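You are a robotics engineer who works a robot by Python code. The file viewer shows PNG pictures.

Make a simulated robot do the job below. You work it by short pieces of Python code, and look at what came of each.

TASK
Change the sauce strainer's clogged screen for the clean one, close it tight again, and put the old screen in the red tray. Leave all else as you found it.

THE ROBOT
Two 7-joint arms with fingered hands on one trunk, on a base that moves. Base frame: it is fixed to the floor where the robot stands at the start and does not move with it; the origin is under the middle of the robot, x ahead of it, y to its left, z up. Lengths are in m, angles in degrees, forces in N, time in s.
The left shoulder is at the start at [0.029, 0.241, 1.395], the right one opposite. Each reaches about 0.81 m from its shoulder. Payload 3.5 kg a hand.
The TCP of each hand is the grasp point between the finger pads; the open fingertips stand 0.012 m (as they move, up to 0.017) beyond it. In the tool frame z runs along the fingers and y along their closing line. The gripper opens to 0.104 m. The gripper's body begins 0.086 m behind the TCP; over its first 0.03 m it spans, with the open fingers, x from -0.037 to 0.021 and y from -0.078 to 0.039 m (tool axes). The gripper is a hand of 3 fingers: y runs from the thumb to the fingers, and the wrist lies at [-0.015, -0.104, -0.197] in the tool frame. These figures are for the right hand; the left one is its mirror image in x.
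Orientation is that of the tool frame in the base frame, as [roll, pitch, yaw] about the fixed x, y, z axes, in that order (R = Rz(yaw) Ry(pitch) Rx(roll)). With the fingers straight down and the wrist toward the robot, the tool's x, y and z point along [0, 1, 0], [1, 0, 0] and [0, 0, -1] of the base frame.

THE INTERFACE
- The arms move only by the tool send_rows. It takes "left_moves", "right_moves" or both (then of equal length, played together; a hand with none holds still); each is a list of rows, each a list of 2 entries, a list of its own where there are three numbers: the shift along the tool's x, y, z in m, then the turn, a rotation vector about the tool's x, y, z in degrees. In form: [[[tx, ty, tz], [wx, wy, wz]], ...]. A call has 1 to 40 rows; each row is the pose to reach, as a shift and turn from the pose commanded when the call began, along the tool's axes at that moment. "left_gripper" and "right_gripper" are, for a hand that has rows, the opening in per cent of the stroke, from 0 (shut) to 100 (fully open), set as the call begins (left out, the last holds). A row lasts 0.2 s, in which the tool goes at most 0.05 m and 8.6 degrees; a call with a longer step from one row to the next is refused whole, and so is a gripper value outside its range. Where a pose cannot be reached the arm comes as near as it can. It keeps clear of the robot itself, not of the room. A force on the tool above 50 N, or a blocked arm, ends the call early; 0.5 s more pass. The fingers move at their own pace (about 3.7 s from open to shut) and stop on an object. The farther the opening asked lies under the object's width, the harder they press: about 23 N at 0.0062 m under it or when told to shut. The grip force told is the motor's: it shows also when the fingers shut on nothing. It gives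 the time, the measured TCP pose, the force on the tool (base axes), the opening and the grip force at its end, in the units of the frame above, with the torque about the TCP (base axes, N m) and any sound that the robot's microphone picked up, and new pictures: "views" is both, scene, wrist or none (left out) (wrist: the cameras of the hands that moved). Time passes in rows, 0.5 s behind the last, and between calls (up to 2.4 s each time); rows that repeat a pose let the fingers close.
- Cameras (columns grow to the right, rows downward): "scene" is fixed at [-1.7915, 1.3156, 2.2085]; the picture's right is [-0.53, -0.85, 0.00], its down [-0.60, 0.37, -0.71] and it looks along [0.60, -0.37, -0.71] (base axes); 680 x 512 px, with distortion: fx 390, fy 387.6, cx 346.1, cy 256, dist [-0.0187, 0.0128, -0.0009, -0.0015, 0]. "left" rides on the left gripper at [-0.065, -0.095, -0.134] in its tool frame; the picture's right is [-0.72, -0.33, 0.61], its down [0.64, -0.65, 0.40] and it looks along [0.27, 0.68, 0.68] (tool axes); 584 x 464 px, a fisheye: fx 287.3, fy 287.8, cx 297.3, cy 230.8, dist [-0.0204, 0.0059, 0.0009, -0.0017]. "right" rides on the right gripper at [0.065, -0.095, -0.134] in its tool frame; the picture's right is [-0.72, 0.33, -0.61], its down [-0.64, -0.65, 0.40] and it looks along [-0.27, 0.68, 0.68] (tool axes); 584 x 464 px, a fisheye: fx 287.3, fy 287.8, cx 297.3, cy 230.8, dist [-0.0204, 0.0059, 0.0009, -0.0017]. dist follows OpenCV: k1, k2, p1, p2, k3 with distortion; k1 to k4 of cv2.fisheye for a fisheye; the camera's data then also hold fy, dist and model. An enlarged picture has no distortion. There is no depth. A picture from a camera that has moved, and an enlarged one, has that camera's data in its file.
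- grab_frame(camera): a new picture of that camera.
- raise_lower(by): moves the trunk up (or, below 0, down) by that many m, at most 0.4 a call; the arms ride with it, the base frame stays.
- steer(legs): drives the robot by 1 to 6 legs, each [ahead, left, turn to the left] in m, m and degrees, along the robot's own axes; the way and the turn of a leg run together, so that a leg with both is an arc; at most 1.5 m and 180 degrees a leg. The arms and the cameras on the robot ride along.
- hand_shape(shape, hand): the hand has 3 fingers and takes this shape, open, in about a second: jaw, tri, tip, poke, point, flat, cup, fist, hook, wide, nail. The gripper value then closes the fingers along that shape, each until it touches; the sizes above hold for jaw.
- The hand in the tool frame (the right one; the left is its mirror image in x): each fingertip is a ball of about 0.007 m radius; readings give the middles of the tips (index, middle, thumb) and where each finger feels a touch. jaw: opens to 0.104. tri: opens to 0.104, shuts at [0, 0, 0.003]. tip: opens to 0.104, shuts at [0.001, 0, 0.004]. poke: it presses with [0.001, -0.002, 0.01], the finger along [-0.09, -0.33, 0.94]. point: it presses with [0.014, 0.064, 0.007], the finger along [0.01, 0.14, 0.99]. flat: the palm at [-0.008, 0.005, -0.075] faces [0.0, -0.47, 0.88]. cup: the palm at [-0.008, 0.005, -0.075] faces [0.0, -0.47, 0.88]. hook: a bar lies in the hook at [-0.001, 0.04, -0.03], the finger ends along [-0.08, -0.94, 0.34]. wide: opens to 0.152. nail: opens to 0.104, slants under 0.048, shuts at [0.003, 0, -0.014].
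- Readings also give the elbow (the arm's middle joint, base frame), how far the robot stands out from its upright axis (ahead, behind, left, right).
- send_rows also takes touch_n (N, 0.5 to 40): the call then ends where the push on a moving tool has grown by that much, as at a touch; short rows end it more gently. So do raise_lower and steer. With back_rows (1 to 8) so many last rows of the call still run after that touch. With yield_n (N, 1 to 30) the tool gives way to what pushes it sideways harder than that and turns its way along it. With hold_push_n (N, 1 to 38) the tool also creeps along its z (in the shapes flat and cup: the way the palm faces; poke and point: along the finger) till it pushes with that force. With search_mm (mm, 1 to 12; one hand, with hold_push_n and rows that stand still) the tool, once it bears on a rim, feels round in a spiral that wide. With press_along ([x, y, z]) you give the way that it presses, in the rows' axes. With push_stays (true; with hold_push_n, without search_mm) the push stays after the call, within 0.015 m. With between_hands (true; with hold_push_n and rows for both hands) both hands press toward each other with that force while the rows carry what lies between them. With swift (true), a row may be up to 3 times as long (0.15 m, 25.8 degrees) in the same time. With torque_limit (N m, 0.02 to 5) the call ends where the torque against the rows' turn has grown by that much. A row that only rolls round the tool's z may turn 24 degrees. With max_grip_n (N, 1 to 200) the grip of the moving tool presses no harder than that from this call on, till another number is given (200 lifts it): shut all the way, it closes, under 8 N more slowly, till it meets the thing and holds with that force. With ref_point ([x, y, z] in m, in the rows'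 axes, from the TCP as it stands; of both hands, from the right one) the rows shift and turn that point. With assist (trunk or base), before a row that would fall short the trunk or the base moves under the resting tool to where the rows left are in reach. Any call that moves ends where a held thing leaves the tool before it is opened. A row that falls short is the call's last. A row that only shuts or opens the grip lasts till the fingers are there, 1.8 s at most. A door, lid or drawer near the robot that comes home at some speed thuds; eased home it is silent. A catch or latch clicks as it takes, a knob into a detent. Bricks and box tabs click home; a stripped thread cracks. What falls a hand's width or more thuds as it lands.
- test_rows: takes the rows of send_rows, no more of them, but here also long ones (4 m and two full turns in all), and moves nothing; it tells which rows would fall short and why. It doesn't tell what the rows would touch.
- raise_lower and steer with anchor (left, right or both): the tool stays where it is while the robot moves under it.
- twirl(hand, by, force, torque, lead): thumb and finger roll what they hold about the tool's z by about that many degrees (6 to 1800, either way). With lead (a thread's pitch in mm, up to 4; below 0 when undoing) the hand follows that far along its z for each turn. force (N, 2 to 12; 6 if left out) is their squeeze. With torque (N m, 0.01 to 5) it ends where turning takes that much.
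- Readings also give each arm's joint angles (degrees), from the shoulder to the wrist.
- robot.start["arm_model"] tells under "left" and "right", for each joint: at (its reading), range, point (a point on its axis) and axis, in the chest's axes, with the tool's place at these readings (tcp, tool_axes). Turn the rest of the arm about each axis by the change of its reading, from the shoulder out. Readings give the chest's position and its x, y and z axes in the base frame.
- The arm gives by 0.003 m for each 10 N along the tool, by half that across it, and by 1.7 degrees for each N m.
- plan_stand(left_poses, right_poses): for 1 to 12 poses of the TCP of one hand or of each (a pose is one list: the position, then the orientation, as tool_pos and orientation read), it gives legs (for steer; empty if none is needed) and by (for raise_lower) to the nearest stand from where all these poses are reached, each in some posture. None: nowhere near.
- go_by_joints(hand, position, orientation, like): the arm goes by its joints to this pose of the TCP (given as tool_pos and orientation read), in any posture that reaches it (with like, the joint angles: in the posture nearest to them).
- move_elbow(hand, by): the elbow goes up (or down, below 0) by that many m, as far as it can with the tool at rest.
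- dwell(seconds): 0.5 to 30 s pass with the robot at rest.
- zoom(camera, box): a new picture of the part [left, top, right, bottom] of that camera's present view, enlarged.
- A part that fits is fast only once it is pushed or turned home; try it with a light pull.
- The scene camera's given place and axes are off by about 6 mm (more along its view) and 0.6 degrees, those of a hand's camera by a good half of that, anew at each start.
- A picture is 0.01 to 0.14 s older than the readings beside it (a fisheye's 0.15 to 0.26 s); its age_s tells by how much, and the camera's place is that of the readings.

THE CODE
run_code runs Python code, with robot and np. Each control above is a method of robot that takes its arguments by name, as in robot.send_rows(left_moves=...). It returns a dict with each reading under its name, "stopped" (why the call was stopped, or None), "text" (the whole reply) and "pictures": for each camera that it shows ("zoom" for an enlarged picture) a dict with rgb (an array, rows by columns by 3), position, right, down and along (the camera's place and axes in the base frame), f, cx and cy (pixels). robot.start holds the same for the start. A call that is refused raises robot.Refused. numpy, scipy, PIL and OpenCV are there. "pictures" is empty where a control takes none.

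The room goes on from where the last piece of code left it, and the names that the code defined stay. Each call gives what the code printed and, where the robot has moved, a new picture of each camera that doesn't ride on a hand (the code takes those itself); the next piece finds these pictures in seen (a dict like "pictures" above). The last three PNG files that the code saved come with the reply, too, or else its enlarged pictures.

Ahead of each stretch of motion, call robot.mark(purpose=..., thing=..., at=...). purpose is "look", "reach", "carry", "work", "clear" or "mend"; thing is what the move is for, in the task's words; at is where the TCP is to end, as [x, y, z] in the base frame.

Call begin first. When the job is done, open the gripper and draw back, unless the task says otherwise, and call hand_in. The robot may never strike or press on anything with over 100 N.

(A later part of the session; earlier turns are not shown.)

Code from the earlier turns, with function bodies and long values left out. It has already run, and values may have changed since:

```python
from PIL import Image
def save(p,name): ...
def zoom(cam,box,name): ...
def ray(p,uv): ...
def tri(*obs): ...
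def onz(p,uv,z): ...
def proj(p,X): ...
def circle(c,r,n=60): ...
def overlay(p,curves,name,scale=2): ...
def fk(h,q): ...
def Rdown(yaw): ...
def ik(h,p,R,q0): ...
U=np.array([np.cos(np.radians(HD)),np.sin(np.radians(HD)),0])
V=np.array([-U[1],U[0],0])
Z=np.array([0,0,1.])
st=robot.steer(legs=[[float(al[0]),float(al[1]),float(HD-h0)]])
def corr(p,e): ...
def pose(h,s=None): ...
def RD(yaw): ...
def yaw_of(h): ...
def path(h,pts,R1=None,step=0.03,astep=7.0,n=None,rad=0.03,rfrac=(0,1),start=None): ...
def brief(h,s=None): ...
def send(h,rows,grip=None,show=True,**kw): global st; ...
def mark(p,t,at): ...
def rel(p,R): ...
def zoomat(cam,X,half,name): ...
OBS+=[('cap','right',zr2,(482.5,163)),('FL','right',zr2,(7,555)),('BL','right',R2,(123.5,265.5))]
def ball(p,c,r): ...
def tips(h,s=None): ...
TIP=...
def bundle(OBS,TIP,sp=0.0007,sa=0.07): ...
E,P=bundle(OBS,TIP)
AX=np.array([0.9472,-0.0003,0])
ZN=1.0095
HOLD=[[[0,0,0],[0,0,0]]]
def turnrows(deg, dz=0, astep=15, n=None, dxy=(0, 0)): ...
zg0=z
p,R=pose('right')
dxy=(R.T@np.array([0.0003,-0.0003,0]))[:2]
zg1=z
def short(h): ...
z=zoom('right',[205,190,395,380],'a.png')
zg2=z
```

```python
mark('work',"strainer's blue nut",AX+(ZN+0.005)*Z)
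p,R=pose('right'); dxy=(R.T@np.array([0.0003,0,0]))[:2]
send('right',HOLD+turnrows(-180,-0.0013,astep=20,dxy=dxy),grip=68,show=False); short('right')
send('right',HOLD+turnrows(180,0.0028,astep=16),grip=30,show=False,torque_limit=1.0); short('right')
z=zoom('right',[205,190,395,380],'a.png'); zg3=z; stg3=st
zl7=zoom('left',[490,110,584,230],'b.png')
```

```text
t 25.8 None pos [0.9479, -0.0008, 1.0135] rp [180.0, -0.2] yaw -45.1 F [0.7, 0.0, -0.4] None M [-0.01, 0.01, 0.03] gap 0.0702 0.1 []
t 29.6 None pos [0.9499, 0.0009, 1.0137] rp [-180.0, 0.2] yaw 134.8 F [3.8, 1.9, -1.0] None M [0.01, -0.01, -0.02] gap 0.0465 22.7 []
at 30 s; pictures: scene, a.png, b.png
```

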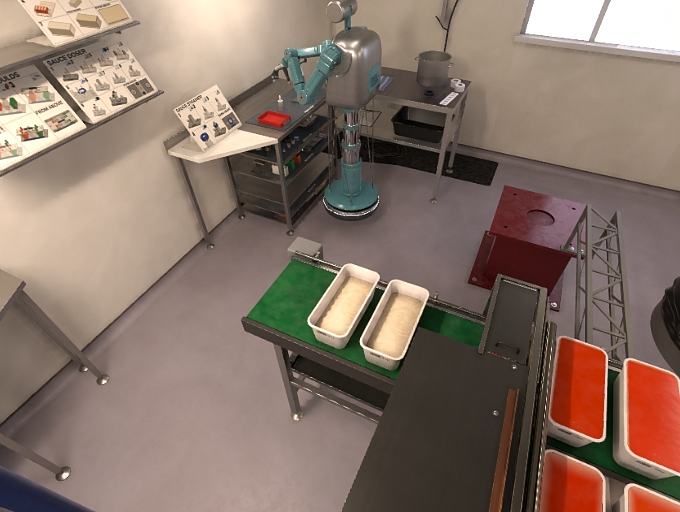

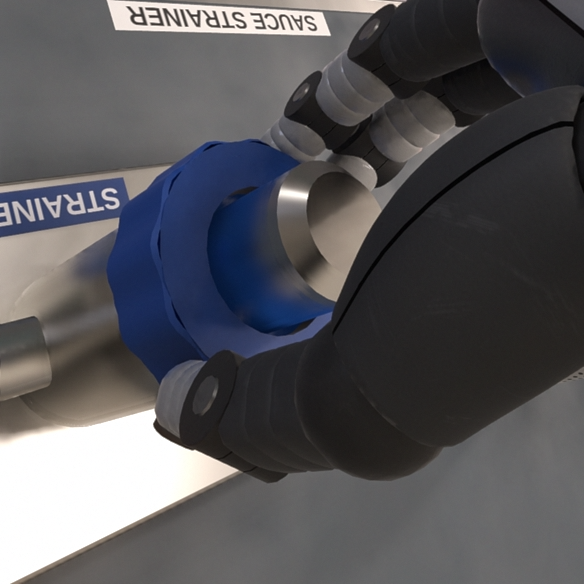

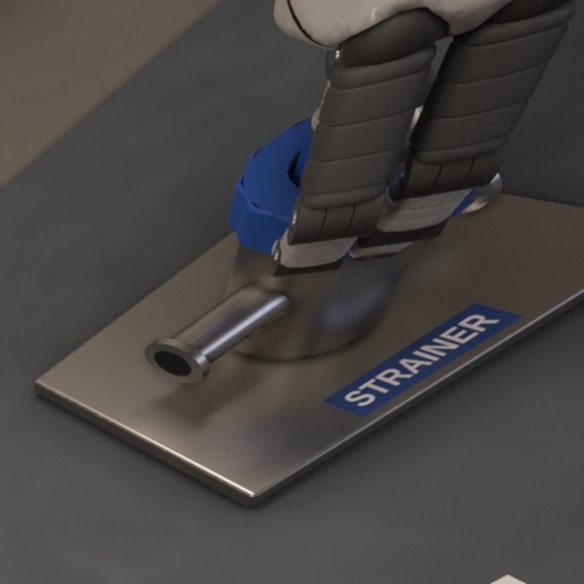

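```python
def line(h,d,n):
    p,R=pose(h); t=R.T@np.array(d,float)
    return [[[float(v) for v in t*k/n],[0,0,0]] for k in range(1,n+1)]
mark('carry',"strainer's blue nut",AX+1.075*Z)
send('right',line('right',[0.0004,0.0002,0.008],5),touch_n=5,show=False); short('right')
z=zoom('right',[205,190,395,380],'a.png')
zl7=zoom('left',[490,110,584,230],'b.png')
```

```text
t 30.7 stopped in row 3 (right hand): the force on the tool changed by as much as was asked; the commanded pose now lies on the row's line, as far along as the tool got pos [0.95, 0.0009, 1.0138] rp [-180.0, 0.2] yaw 134.9 F [1.0, 1.0, -1.0] None M [-0.08, -0.02, -0.03] gap 0.0461 22.7 ["stopped in row 3 (right hand): the force on the tool changed by as much as was asked; the commanded pose now lies on the row's line, as far along as the tool got"]
at 31 s; pictures: scene, a.png, b.png
```

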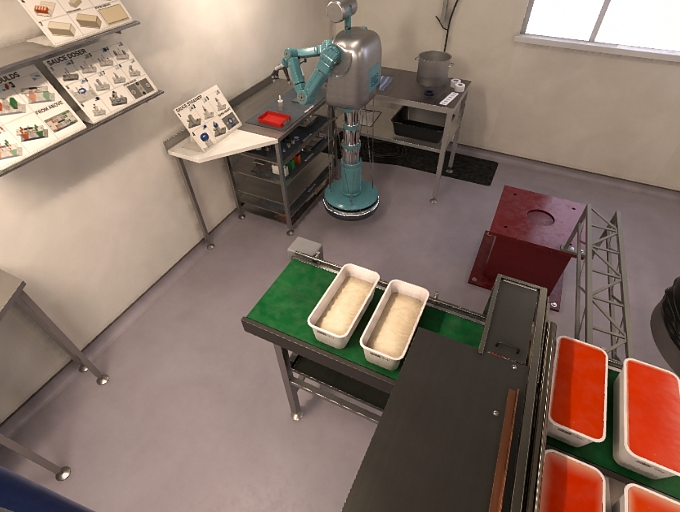

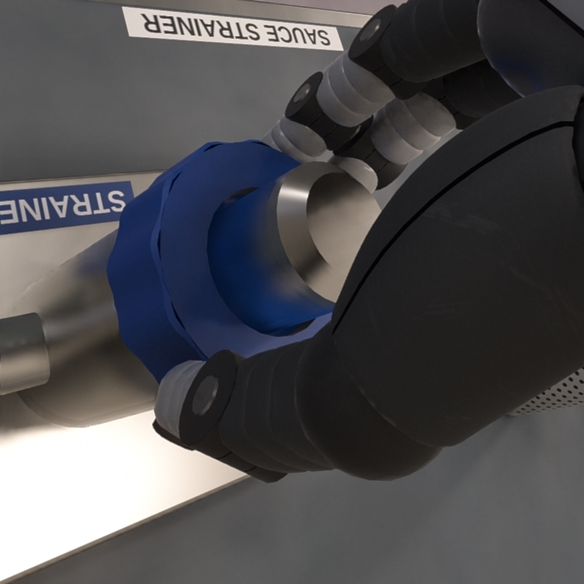

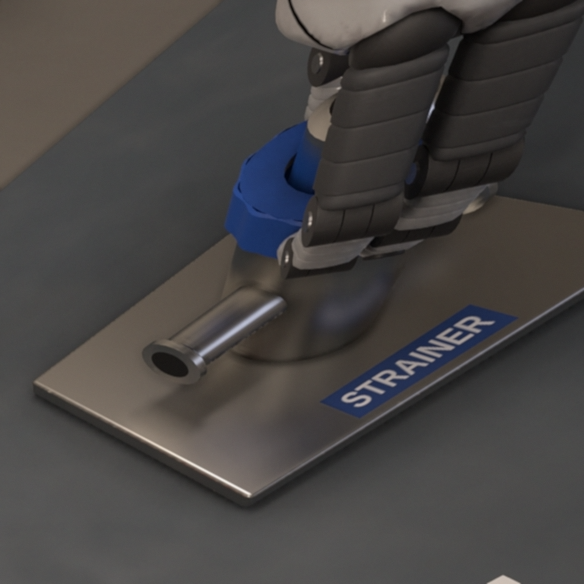

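```python
mark('work',"strainer's blue nut",AX+(ZN+0.007)*Z)
send('right',HOLD+turnrows(-180,0.0,astep=20),grip=68,show=False); short('right')
rows=turnrows(180,0.002,astep=16)
rows[-2][0][2]-=0.0007; rows[-1][0][2]-=0.0015
send('right',HOLD+rows,grip=30,show=False,torque_limit=1.0); short('right')
z=zoom('right',[205,190,395,380],'a.png'); zg4=z; stg4=st
zl7=zoom('left',[490,110,584,230],'b.png')
```

```text
t 34.3 None pos [0.9494, 0.0006, 1.0158] rp [179.7, -0.2] yaw -45.1 F [0.2, 0.0, 0.6] None M [0.02, -0.01, 0.01] gap 0.0743 0.1 []
t 38.3 None pos [0.9489, 0.0015, 1.0181] rp [180.0, 0.3] yaw 135.2 F [2.5, 1.1, -4.1] None M [0.0, -0.03, -0.05] gap 0.0459 22.8 []
at 38 s; pictures: scene, a.png, b.png
```

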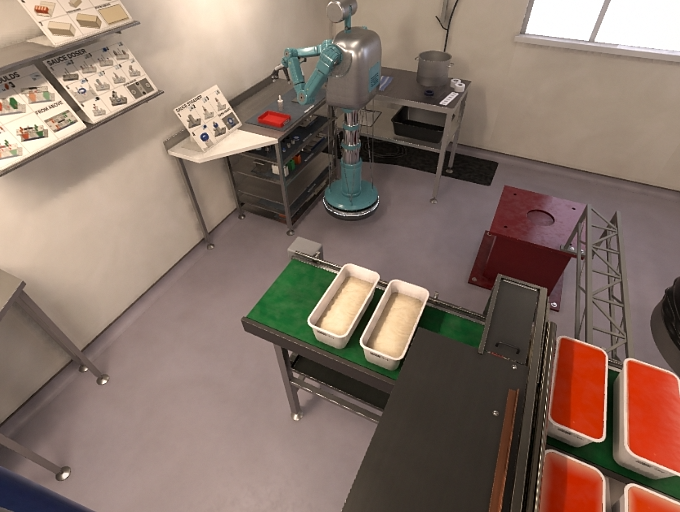

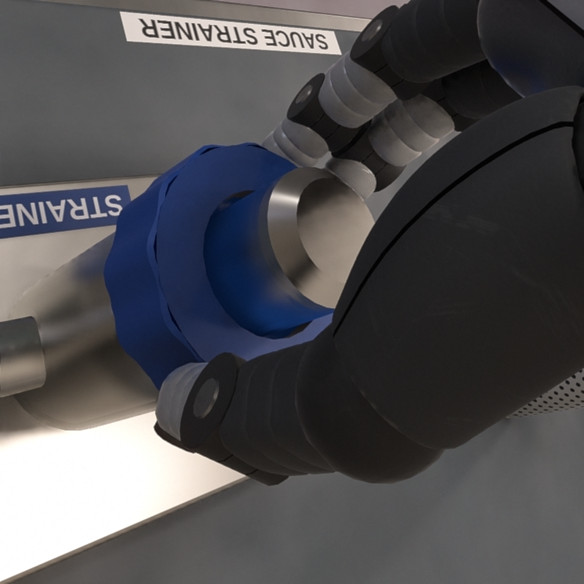

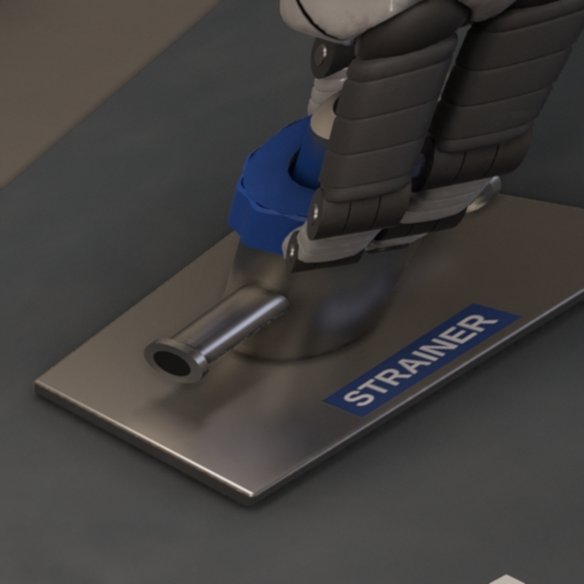

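```python
def undo_stroke(zend):
    mark('work',"strainer's blue nut",AX+zend*Z)
    send('right',HOLD+turnrows(-180,-0.002,astep=20),grip=68,show=False); short('right')
    rows=turnrows(180,0.0019,astep=16)
    rows[-2][0][2]-=0.0007; rows[-1][0][2]-=0.0015
    send('right',HOLD+rows,grip=30,show=False,torque_limit=1.0); short('right')
undo_stroke(ZN+0.009)
z=zoom('right',[205,190,395,380],'a.png'); zg5=z; stg5=st
zl7=zoom('left',[490,110,584,230],'b.png')
```

```text
t 42.3 None pos [0.949, -0.0005, 1.0175] rp [179.9, -0.5] yaw -45.2 F [0.0, -0.2, -0.1] None M [0.0, -0.01, 0.02] gap 0.0722 0.1 []
t 46.1 None pos [0.9482, 0.0008, 1.0184] rp [-179.9, 0.6] yaw 134.9 F [4.7, 2.3, -4.5] None M [-0.04, 0.03, -0.04] gap 0.0462 23.0 []
at 46 s; pictures: scene, a.png, b.png
```

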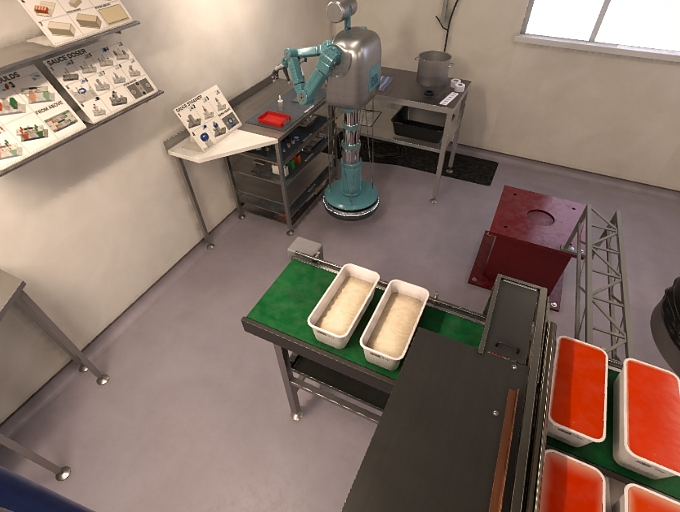

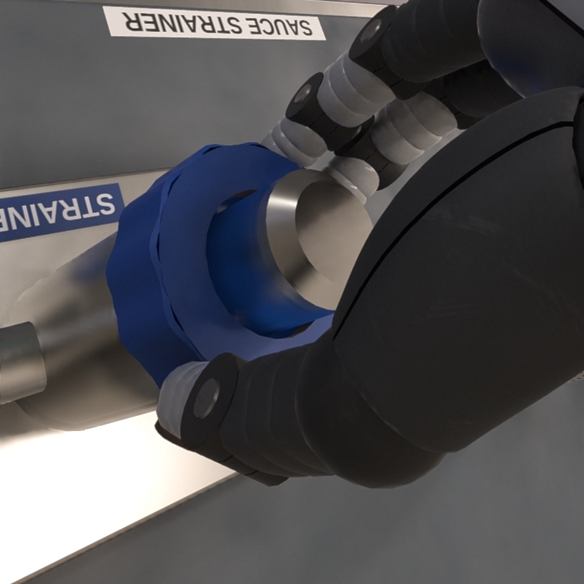

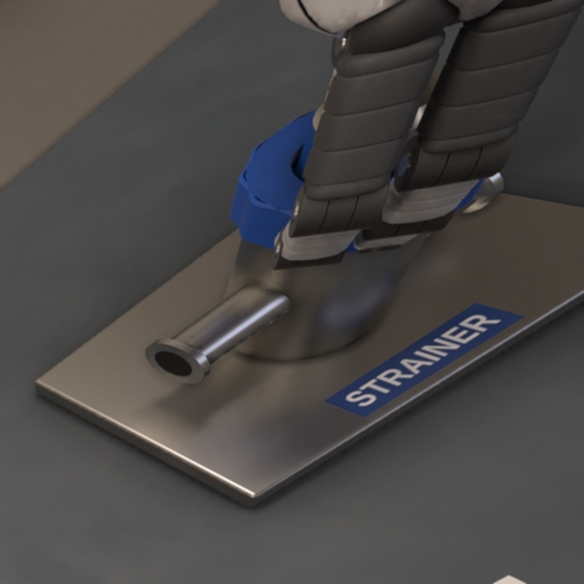

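```python
ims=[Image.fromarray(np.clip((p['rgb']/255.)**0.7*255,0,255).astype(np.uint8)).crop((90,120,390,400)).resize((600,560),Image.LANCZOS) for p in (zg0,zg1,zg2,zg3,zg4,zg5)]
W=Image.new('RGB',(1800,1120))
for i,im in enumerate(ims): W.paste(im,(600*(i%3),560*(i//3)))
W.save('a.png')
print(st['text'])
```

```text
t: 46.1
left_tool_pos: [0.7496, 0.2405, 1.1632]
left_orientation: [-179.9, 0.0, 121.6]
left_contact_force: [0.4, -0.6, 1.2]
left_moment: [-0.03, 0.01, -0.05]
left_finger_gap: 0.104
left_grip_force: 0.0
left_shape: jaw
left_fingertips: [[-0.0058, 0.0583, 0.0025], [0.0103, 0.0593, 0.0043], [0.0004, -0.0593, 0.0015]]
left_joint angles: [29.1, 8.1, -18.3, 125.4, 5.0, -113.9, 21.5]
left_elbow: [0.4772, 0.2051, 1.1413]
right_tool_pos: [0.9482, 0.0008, 1.0184]
right_orientation: [-179.9, 0.6, -103.6]
right_contact_force: [4.7, 2.3, -4.5]
right_moment: [-0.04, 0.03, -0.04]
right_finger_gap: 0.0462
right_grip_force: 23.0
right_shape: jaw
right_fingertips: [[0.0058, 0.0316, 0.0035], [-0.0118, 0.0294, 0.0046], [0.0004, -0.0339, 0.0034]]
right_touch: [[0.0058, 0.0283, 0.0035], [-0.0095, 0.0263, 0.0036], [0.0012, -0.0298, 0.0026]]
right_joint angles: [64.2, 11.9, -58.8, 36.3, 88.2, -97.9, -115.5]
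right_elbow: [0.8597, -0.2084, 1.2721]
right joints allow a turn about the tool's z of: [220.0, -10.0]
trunk travel left (down, up): [-0.49, 0.264]
robot x, y, heading: [0.4551, -0.1333, 32.0]
stands out: [0.623, 0.24, 0.333, 0.352]
chest position: [0.4674, -0.1264, 1.3961]
chest axes: [[0.8502, 0.5257, -0.0265], [-0.5259, 0.8505, -0.0001], [0.0225, 0.014, 0.9996]]
at 46 s; pictures: a.png
```

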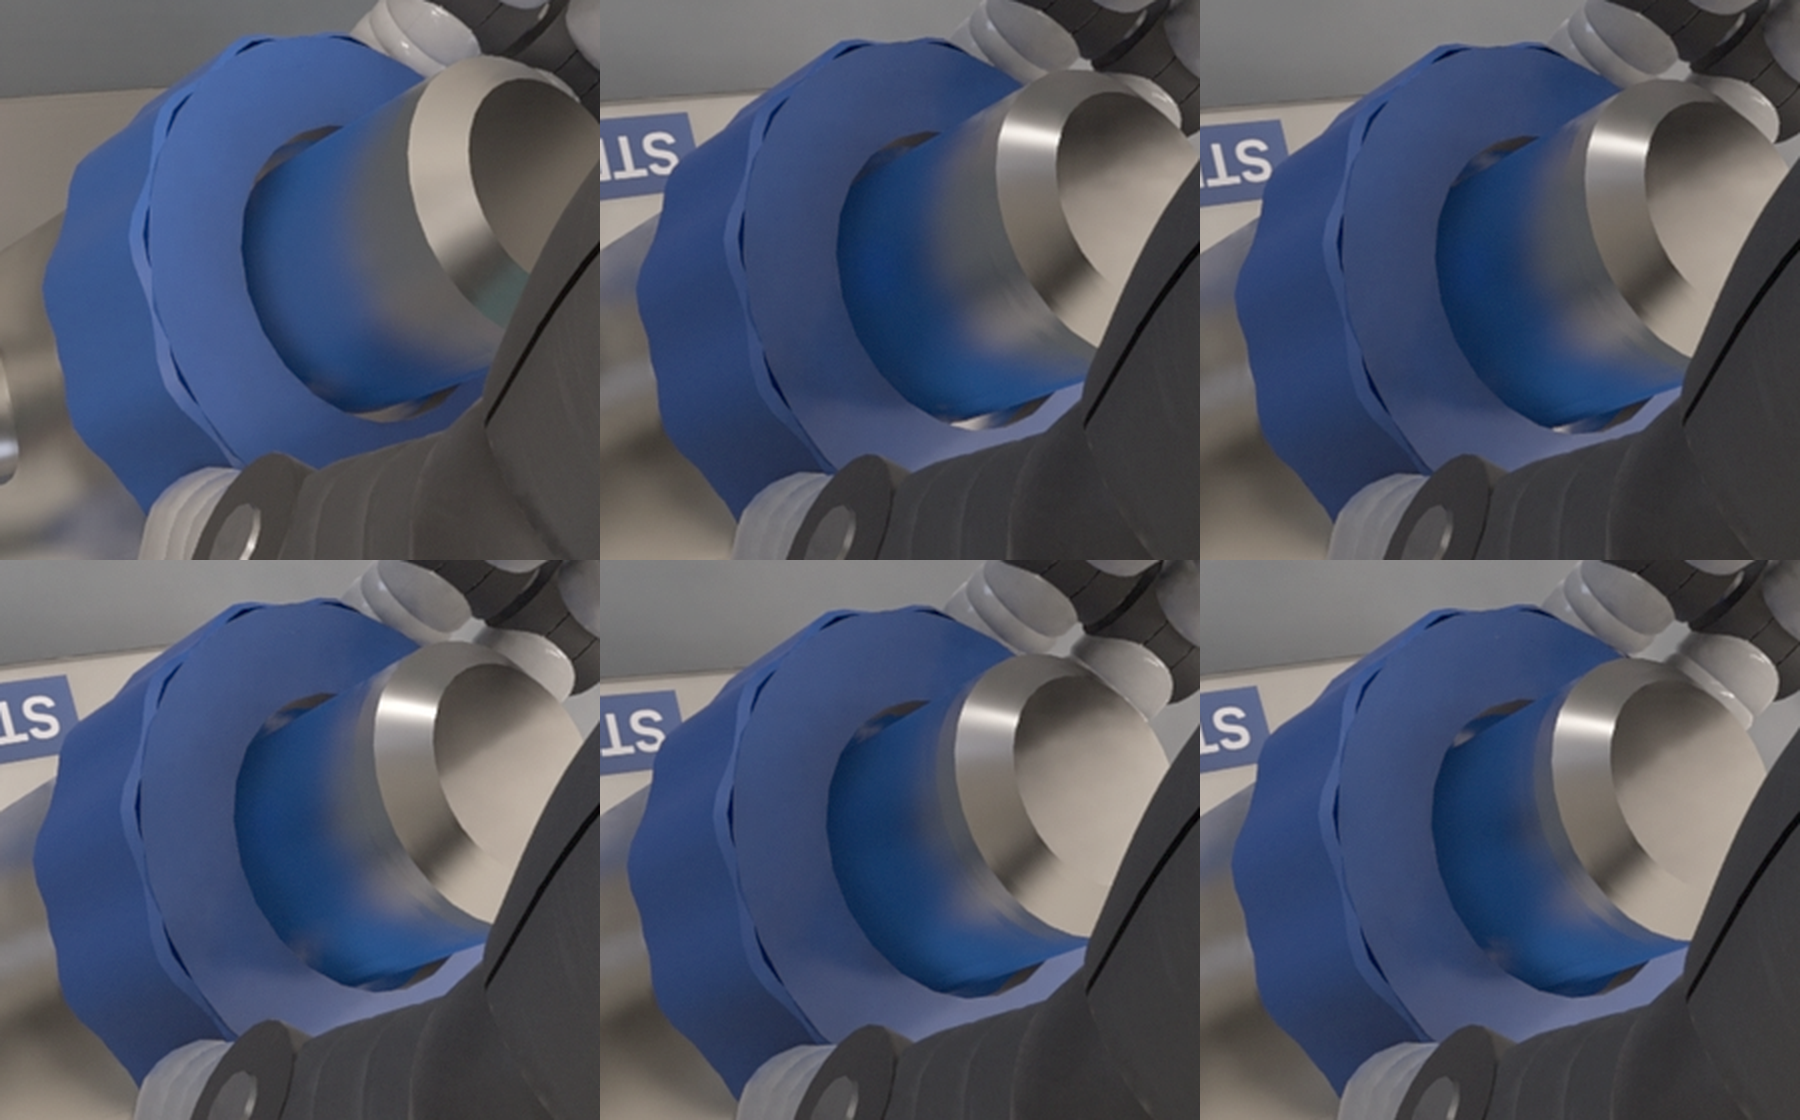

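```python
undo_stroke(ZN+0.011)
z=zoom('right',[205,190,395,380],'a.png'); zg6=z; stg6=st
zl7=zoom('left',[490,110,584,230],'b.png')
```

```text
t 50.5 None pos [0.9476, 0.0004, 1.0196] rp [-179.9, -0.2] yaw -45.2 F [-0.2, 0.5, 0.2] None M [0.01, 0.02, 0.01] gap 0.0706 0.1 []
t 54.3 None pos [0.9497, 0.0011, 1.0216] rp [179.8, 0.2] yaw 135.1 F [3.7, 1.5, -2.3] None M [-0.02, -0.07, -0.04] gap 0.0465 23.5 []
at 54 s; pictures: scene, a.png, b.png
```

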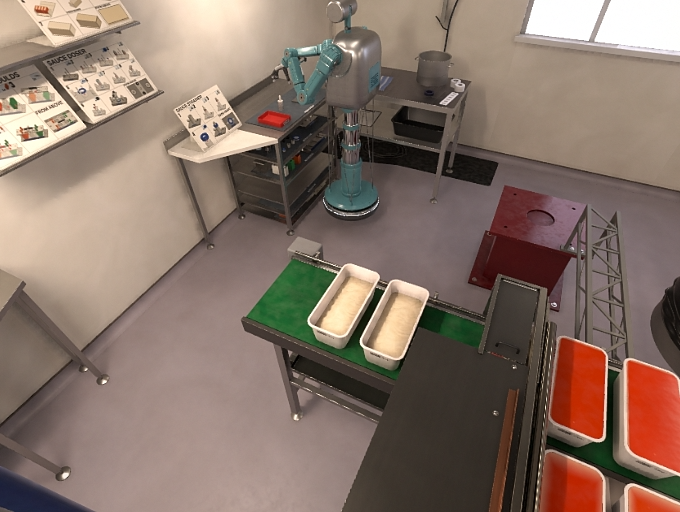

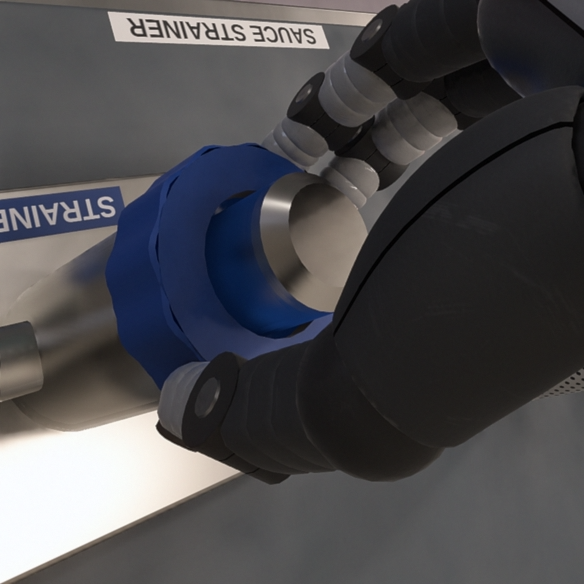

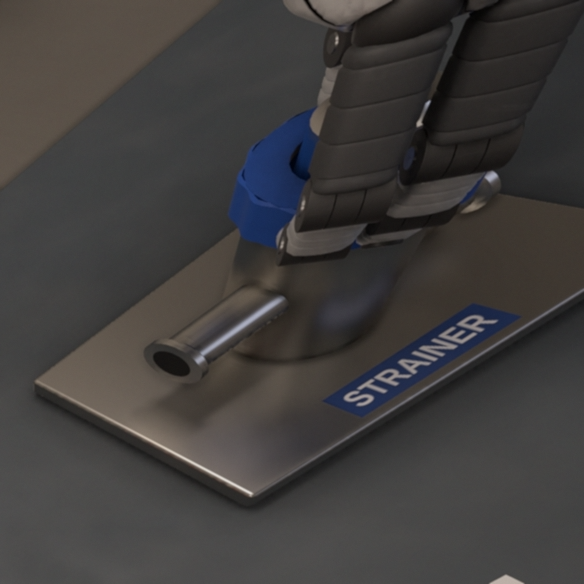

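```python
mark('work',"strainer's blue nut",AX+1.03*Z)
send('right',line('right',[0.0005,0.0002,0.008],5),touch_n=5,show=False); short('right')
z=zoom('right',[205,190,395,380],'a.png')
zl7=zoom('left',[490,110,584,230],'b.png')
```

```text
t 55.6 stopped in row 4 (right hand): the force on the tool changed by as much as was asked; the commanded pose now lies on the row's line, as far along as the tool got pos [0.9498, 0.0013, 1.0217] rp [180.0, 0.4] yaw 135.2 F [2.4, 0.5, -3.3] None M [0.0, -0.04, -0.02] gap 0.0463 22.9 ["stopped in row 4 (right hand): the force on the tool changed by as much as was asked; the commanded pose now lies on the row's line, as far along as the tool got"]
at 56 s; pictures: scene, a.png, b.png
```

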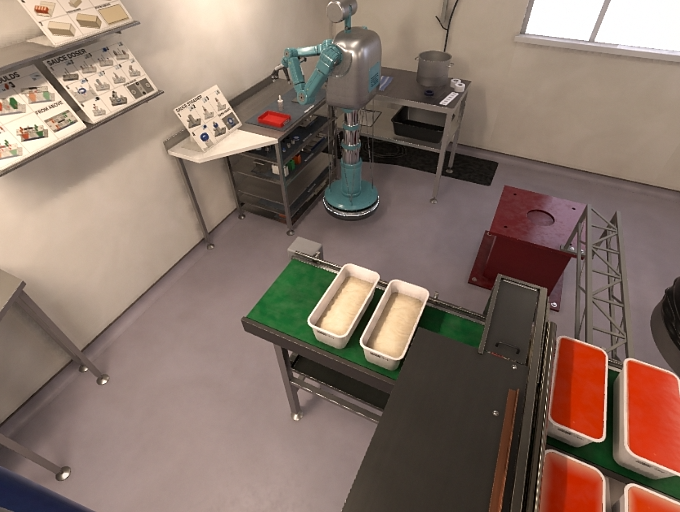

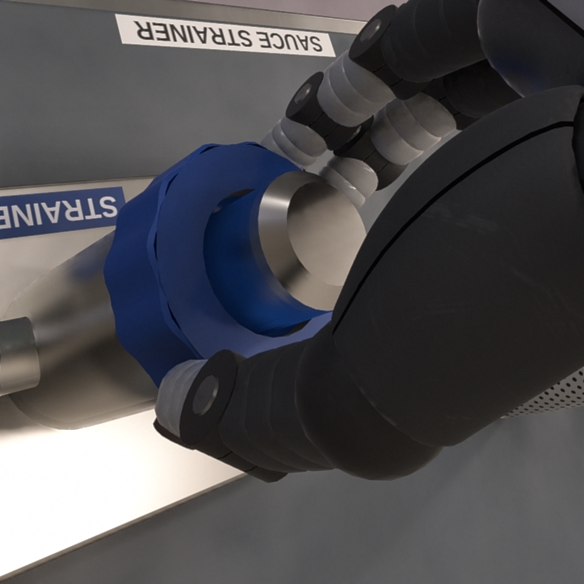

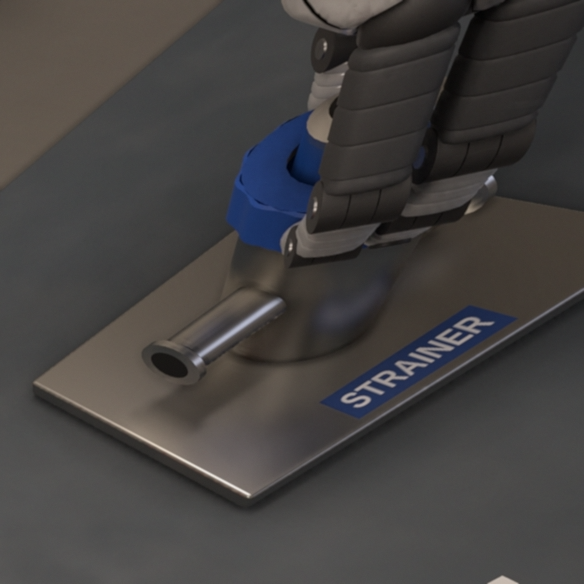

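```python
def undo_stroke(zend,down=0.003):
    mark('work',"strainer's blue nut",AX+zend*Z)
    send('right',HOLD+turnrows(-180,-down,astep=20),grip=68,show=False); short('right')
    rows=turnrows(180,0.0022,astep=16)
    rows[-3][0][2]-=0.0006; rows[-2][0][2]-=0.0013; rows[-1][0][2]-=0.002
    send('right',HOLD+rows,grip=30,show=False,torque_limit=1.0); short('right')
undo_stroke(ZN+0.013)
z=zoom('right',[205,190,395,380],'a.png'); zg7=z; stg7=st
zl7=zoom('left',[490,110,584,230],'b.png')
```

```text
t 59.2 None pos [0.9483, -0.0001, 1.0196] rp [179.9, -0.1] yaw -44.9 F [-0.3, 0.9, 0.8] None M [-0.03, -0.03, -0.01] gap 0.0728 0.1 []
t 63.2 None pos [0.9481, 0.0003, 1.0238] rp [-179.8, 0.2] yaw 135.1 F [-0.3, -0.3, 0.4] None M [0.01, 0.03, 0.01] gap 0.0465 23.1 []
at 63 s; pictures: scene, a.png, b.png
```

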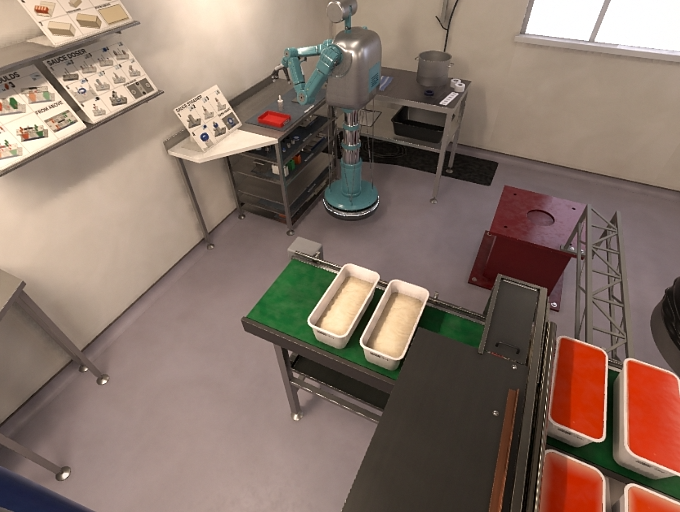

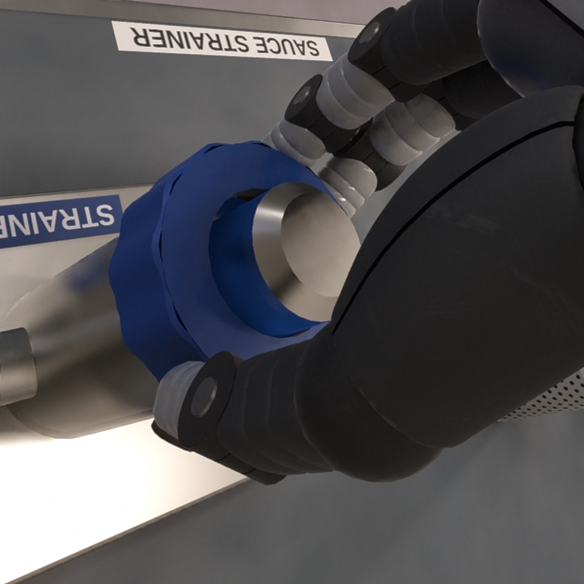

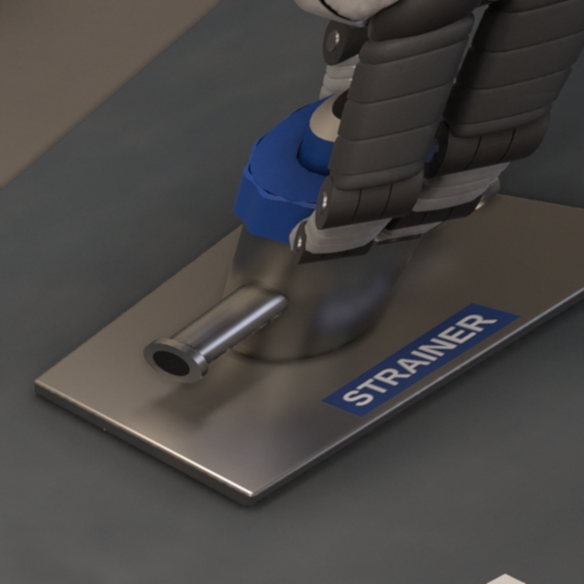

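```python
mark('carry',"strainer's blue nut",AX+1.072*Z)
rows=line('right',[0,0,0.048],8)
p,R=pose('right'); o=R.T@np.array([0.001,0.0005,0])
for r in rows: r[0][0]+=float(o[0]); r[0][1]+=float(o[1])
send('right',rows,touch_n=6,show=False); short('right')
zg8=zoom('right',[175,190,395,410],'a.png'); stg8=st
zl8=zoom('left',[490,70,584,230],'b.png')
```

```text
t 65.6 None pos [0.9493, 0.0002, 1.0723] rp [-179.9, 0.2] yaw 135.0 F [0.3, 0.3, -0.1] None M [0.01, 0.01, -0.03] gap 0.0461 22.7 []
at 66 s; pictures: scene, a.png, b.png
```

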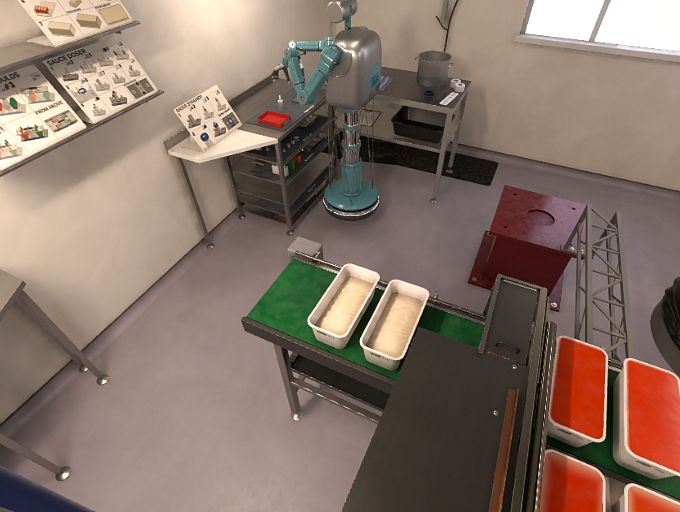

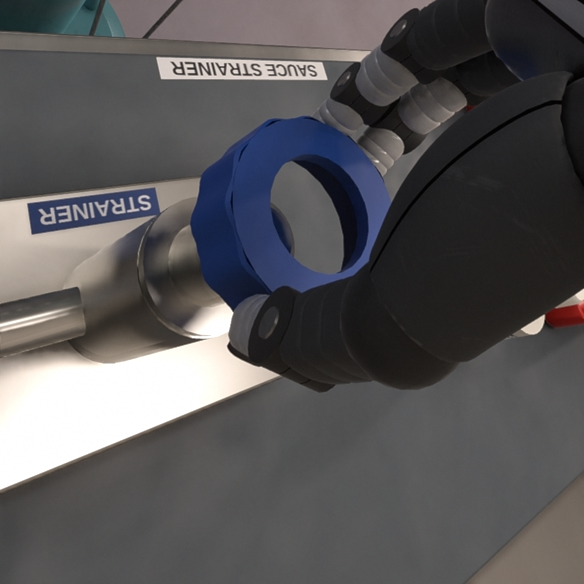

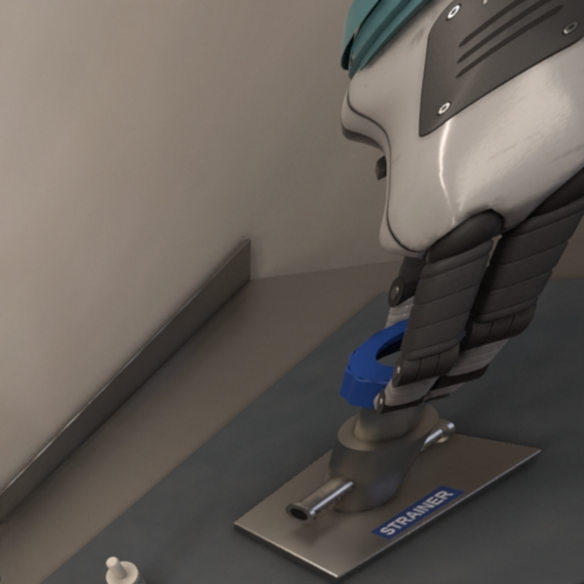

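```python
NP=0.78*U-0.665*V
mark('carry',"strainer's blue nut",NP+0.925*Z)
rows=path('right',[NP+1.085*Z,NP+0.94*Z],RD(30),step=0.035,astep=8,rad=0.07,rfrac=(0,0.9))
t=robot.test_rows(right_moves=rows); print(len(rows),t['text'])
assert 'every row' in t['text']
send('right',rows,show=False); short('right')
send('right',line('right',[0,0,-0.024],10),touch_n=3,show=False); short('right')
z=zoom('right',[175,190,395,410],'a.png')
R3=robot.grab_frame(camera='right')['pictures']['right']; save(R3,'b.png')
```

```text
19 every row is in reach
right fingertips at the last pose, as now bent (base frame): [[1.023, -0.129, 0.936], [1.037, -0.138, 0.936], [0.997, -0.19, 0.937]]
t 69.8 None pos [1.0125, -0.1591, 0.9393] rp [-179.9, 0.0] yaw 30.0 F [1.1, 0.0, -0.4] None M [-0.02, -0.03, -0.04] gap 0.0462 23.4 []
t 72.0 stopped in row 8 (right hand): the force on the tool changed by as much as was asked; the commanded pose now lies on the row's line, as far along as the tool got pos [1.0128, -0.1589, 0.9255] rp [-179.9, 0.0] yaw 30.0 F [-0.5, -0.2, 0.8] None M [0.0, 0.01, -0.02] gap 0.0461 22.5 ["stopped in row 8 (right hand): the force on the tool changed by as much as was asked; the commanded pose now lies on the row's line, as far along as the tool got"]
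at 72 s; pictures: scene, a.png, b.png
```

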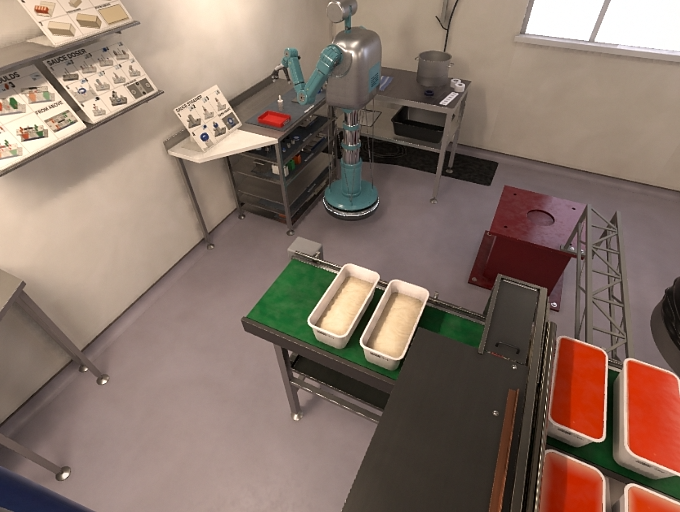

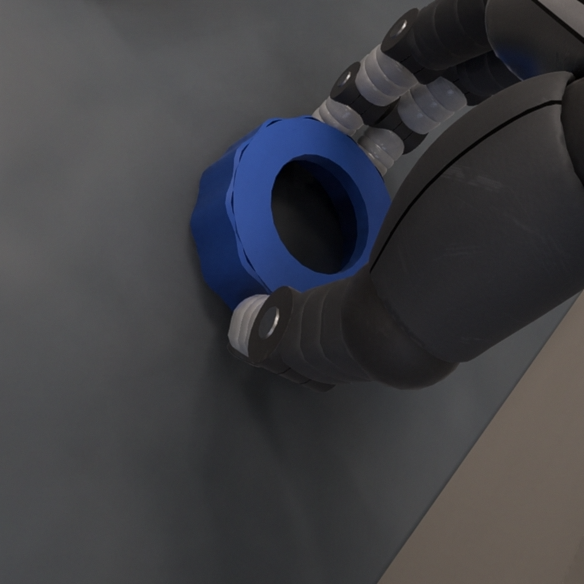

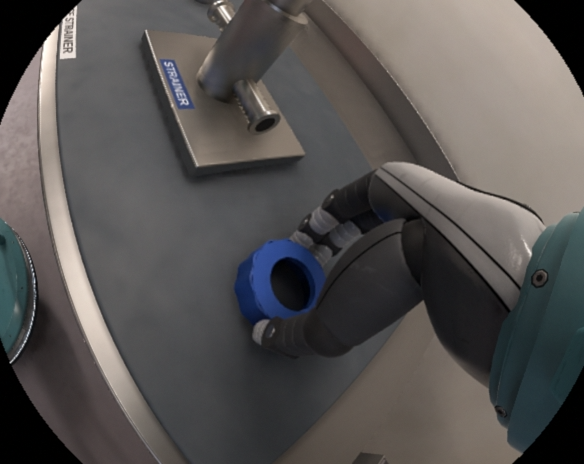

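```python
NUT_P,NUT_R=pose('right'); stn=st; znut=z
mark('clear',"strainer's blue nut",NUT_P+0.04*Z)
send('right',HOLD,grip=68,show=False); short('right')
znut2=zoom('right',[175,190,395,410],'b.png'); stn2=st
AX=np.array([0.9488,0.0002,0])
CG=AX+1.033*Z+RD(0)@np.array([0.001,0,0])
mark('reach',"strainer's cap",CG)
rows=path('right',[NUT_P*[1,1,0]+1.08*Z,CG+0.05*Z,CG+0.015*Z],RD(0),step=0.035,rad=0.07,rfrac=(0.15,0.85))
send('right',rows,show=False); short('right')
zc1=zoom('right',[175,190,395,410],'a.png'); stc1=st
overlay(corr(zc1,E['right']),[circle(AX+(1.0445+z)*Z,r) for z,r in ((0,0.011),(-0.004,0.0148),(-0.036,0.0148),(-0.036,0.0235),(-0.04,0.0235),(-0.1217,0.0235))],'a.png',2)
```

```text
t 73.3 None pos [1.0128, -0.1589, 0.9252] rp [-179.8, 0.0] yaw 30.1 F [-0.6, 0.3, -0.6] [0.0, -0.26, 0.27] M [-0.01, -0.01, 0.01] gap 0.0726 0.0 []
t 76.1 None pos [0.9479, 0.0007, 1.0484] rp [-179.9, -0.2] yaw 0.1 F [0.1, 0.1, -0.5] None M [0.0, 0.0, 0.0] gap 0.0722 0.0 []
at 76 s; pictures: scene, b.png, a.png
```

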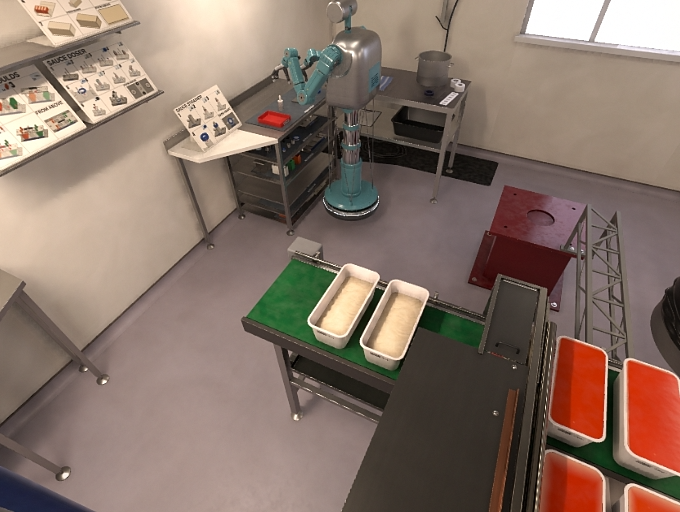

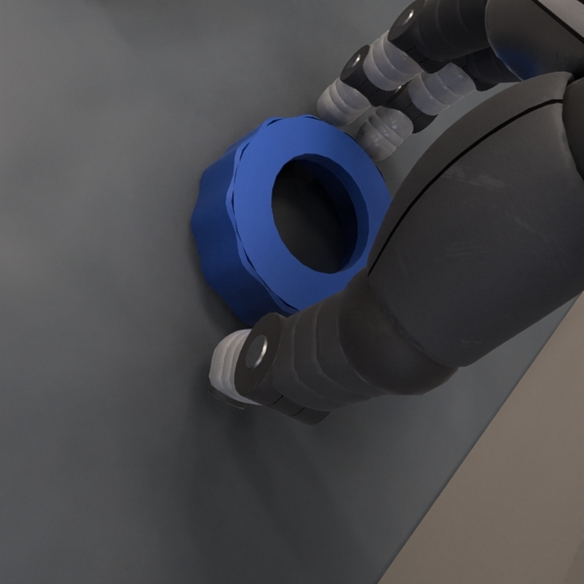

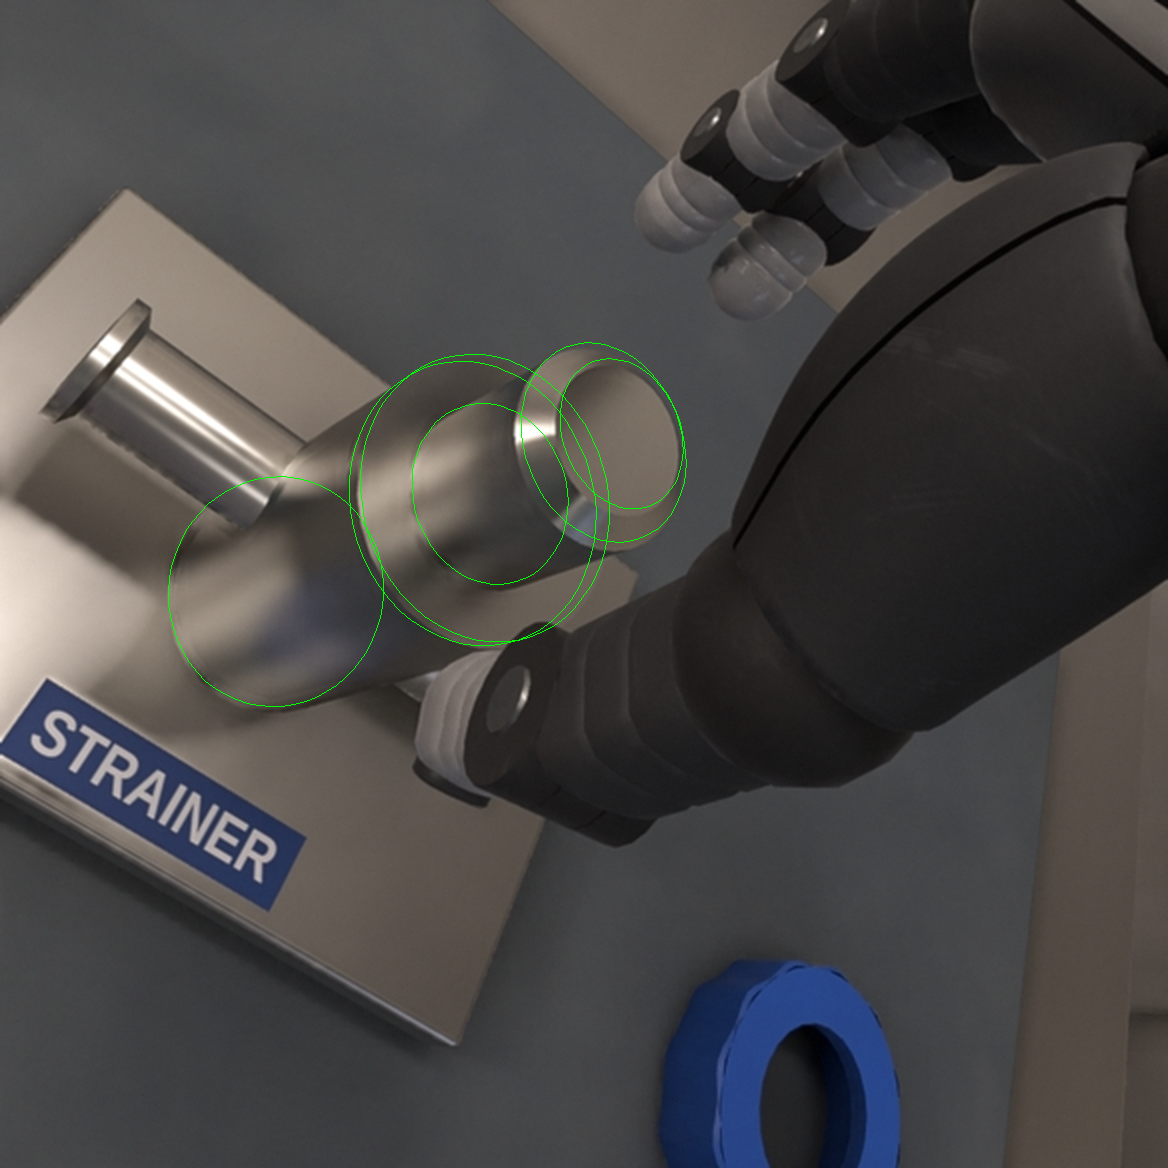

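```python
OBS+=[('cap','right',zc1,(309,218)),('BL','right',zc1,(62,94)),('FR','right',zc1,(228,522))]
E,P=bundle(OBS,TIP)
send('right',path('right',[pose('right')[0]-0.018*Z],step=0.008),grip=42,show=False); short('right')
send('right',HOLD,grip=0,max_grip_n=15)
zc2=zoom('right',[175,190,395,410],'a.png'); stc2=st
zl8=zoom('left',[490,110,584,230],'b.png')
```

```text
left [-0.8593 -0.8869  5.535 ] [ 0.4461 -0.238  -0.2278]
right [-0.6211  0.6623  0.4201] [-0.0892 -0.0122 -0.2226]
BL [0.9513 0.0943 0.9233] [0.001  0.0007 0.0014]
FL [0.861  0.037  0.9219] [0.001  0.0007 0.0013]
FR [ 0.9444 -0.096   0.9225] [0.0011 0.0008 0.0014]
cap [ 0.9471 -0.0001  1.0445] [0.001  0.0006 0.0011]
scr [0.8816 0.2173 0.9788] [0.001  0.0008 0.0014]
stem [0.8815 0.2174 1.0148] [0.001  0.0008 0.0013]
[0.2 1.1 0.8 0.7 1.1 0.6 1.2 1.6 0.5 0.6 0.6 0.5 0.7 0.2 0.5 0.9 0.3 0.7
 1.  1.1 0.2 0.5 0.2 0.3 0.4 1.3 0.2 0.1 0.2 0.3 0.5 0.7 0.7 0.7 0.8 1.1]
[[ 0.2 -0.   0.1]
 [-0.4 -0.  -0.2]
 [ 0.9  0.6  0.1]
 [ 0.2  0.  -0.4]
 [-0.5 -0.5  0.4]
 [-0.2 -0.  -0.1]]
t 77.1 None pos [0.9474, -0.0006, 1.0289] rp [-179.9, -0.2] yaw 0.1 F [0.6, 0.1, -0.8] None M [-0.01, 0.0, 0.03] gap 0.0435 0.2 []
t 78.5 stopped None
   right_tool_pos: [0.9479, -0.0001, 1.0288]
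   right_orientation: [-179.9, -0.2, 121.6]
   right_contact_force: [1.0, 2.1, 0.5]
   right_mean force: [0.68, 0.34, -0.09]
   right_moment: [0.03, -0.05, -0.01]
   right_finger_gap: 0.0227
   right_grip_force: 15.4
   right_shape: jaw
   right_fingertips: [[0.0058, 0.0177, 0.0046], [-0.011, 0.0171, 0.0043], [0.0, -0.0198, 0.0031]]
   right_touch: [[0.0047, 0.0138, 0.0042], [-0.0078, 0.0127, 0.0041], [-0.0002, -0.0151, 0.0031]]
   right_joint angles: [36.7, 29.5, -51.0, 105.2, 16.8, -80.8, 52.5]
   right_elbow: [0.8237, -0.3402, 1.1828]
   right joints allow a turn about the tool's z of: [60.0, -150.0]
at 79 s; pictures: scene, a.png, b.png
```

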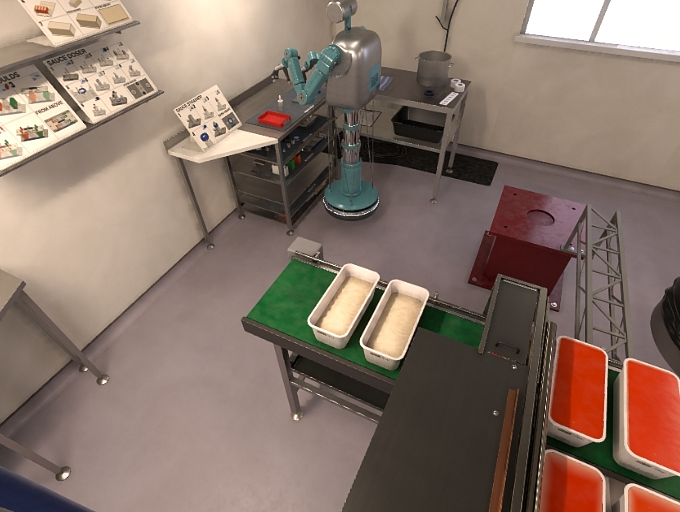

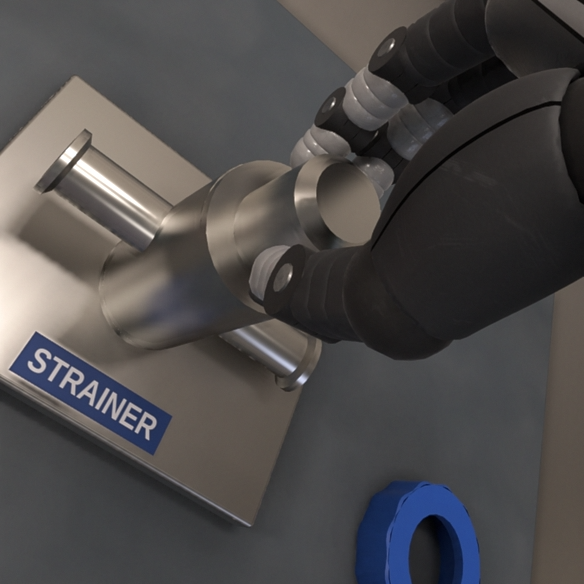

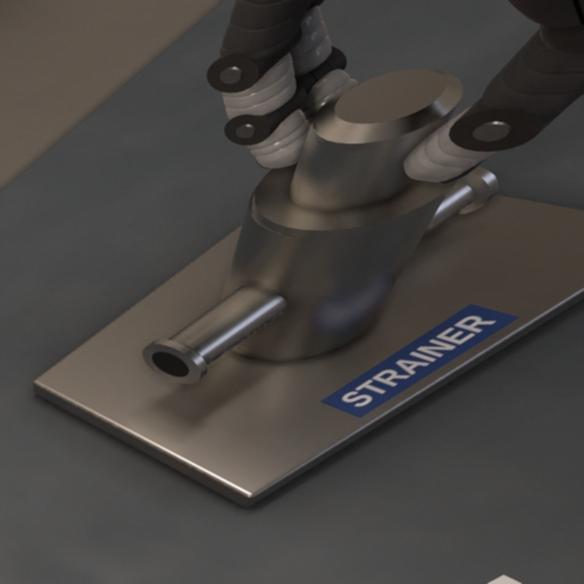

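```python
CAP_P=np.array([0.9478,-0.0001,1.0293]); CAP_R=pose('right')[1]
mark('carry',"strainer's cap",CAP_P+0.055*Z)
send('right',line('right',[0,0,0.055],11),touch_n=10,show=False); short('right')
zc3=zoom('right',[175,190,395,410],'a.png'); stc3=st
zl9=zoom('left',[500,60,584,190],'b.png')
```

```text
t 81.2 None pos [0.9479, 0.0005, 1.0841] rp [-179.9, -0.2] yaw 0.1 F [0.2, -0.3, -1.9] None M [0.01, 0.02, -0.01] gap 0.0212 15.0 []
at 81 s; pictures: scene, a.png, b.png
```

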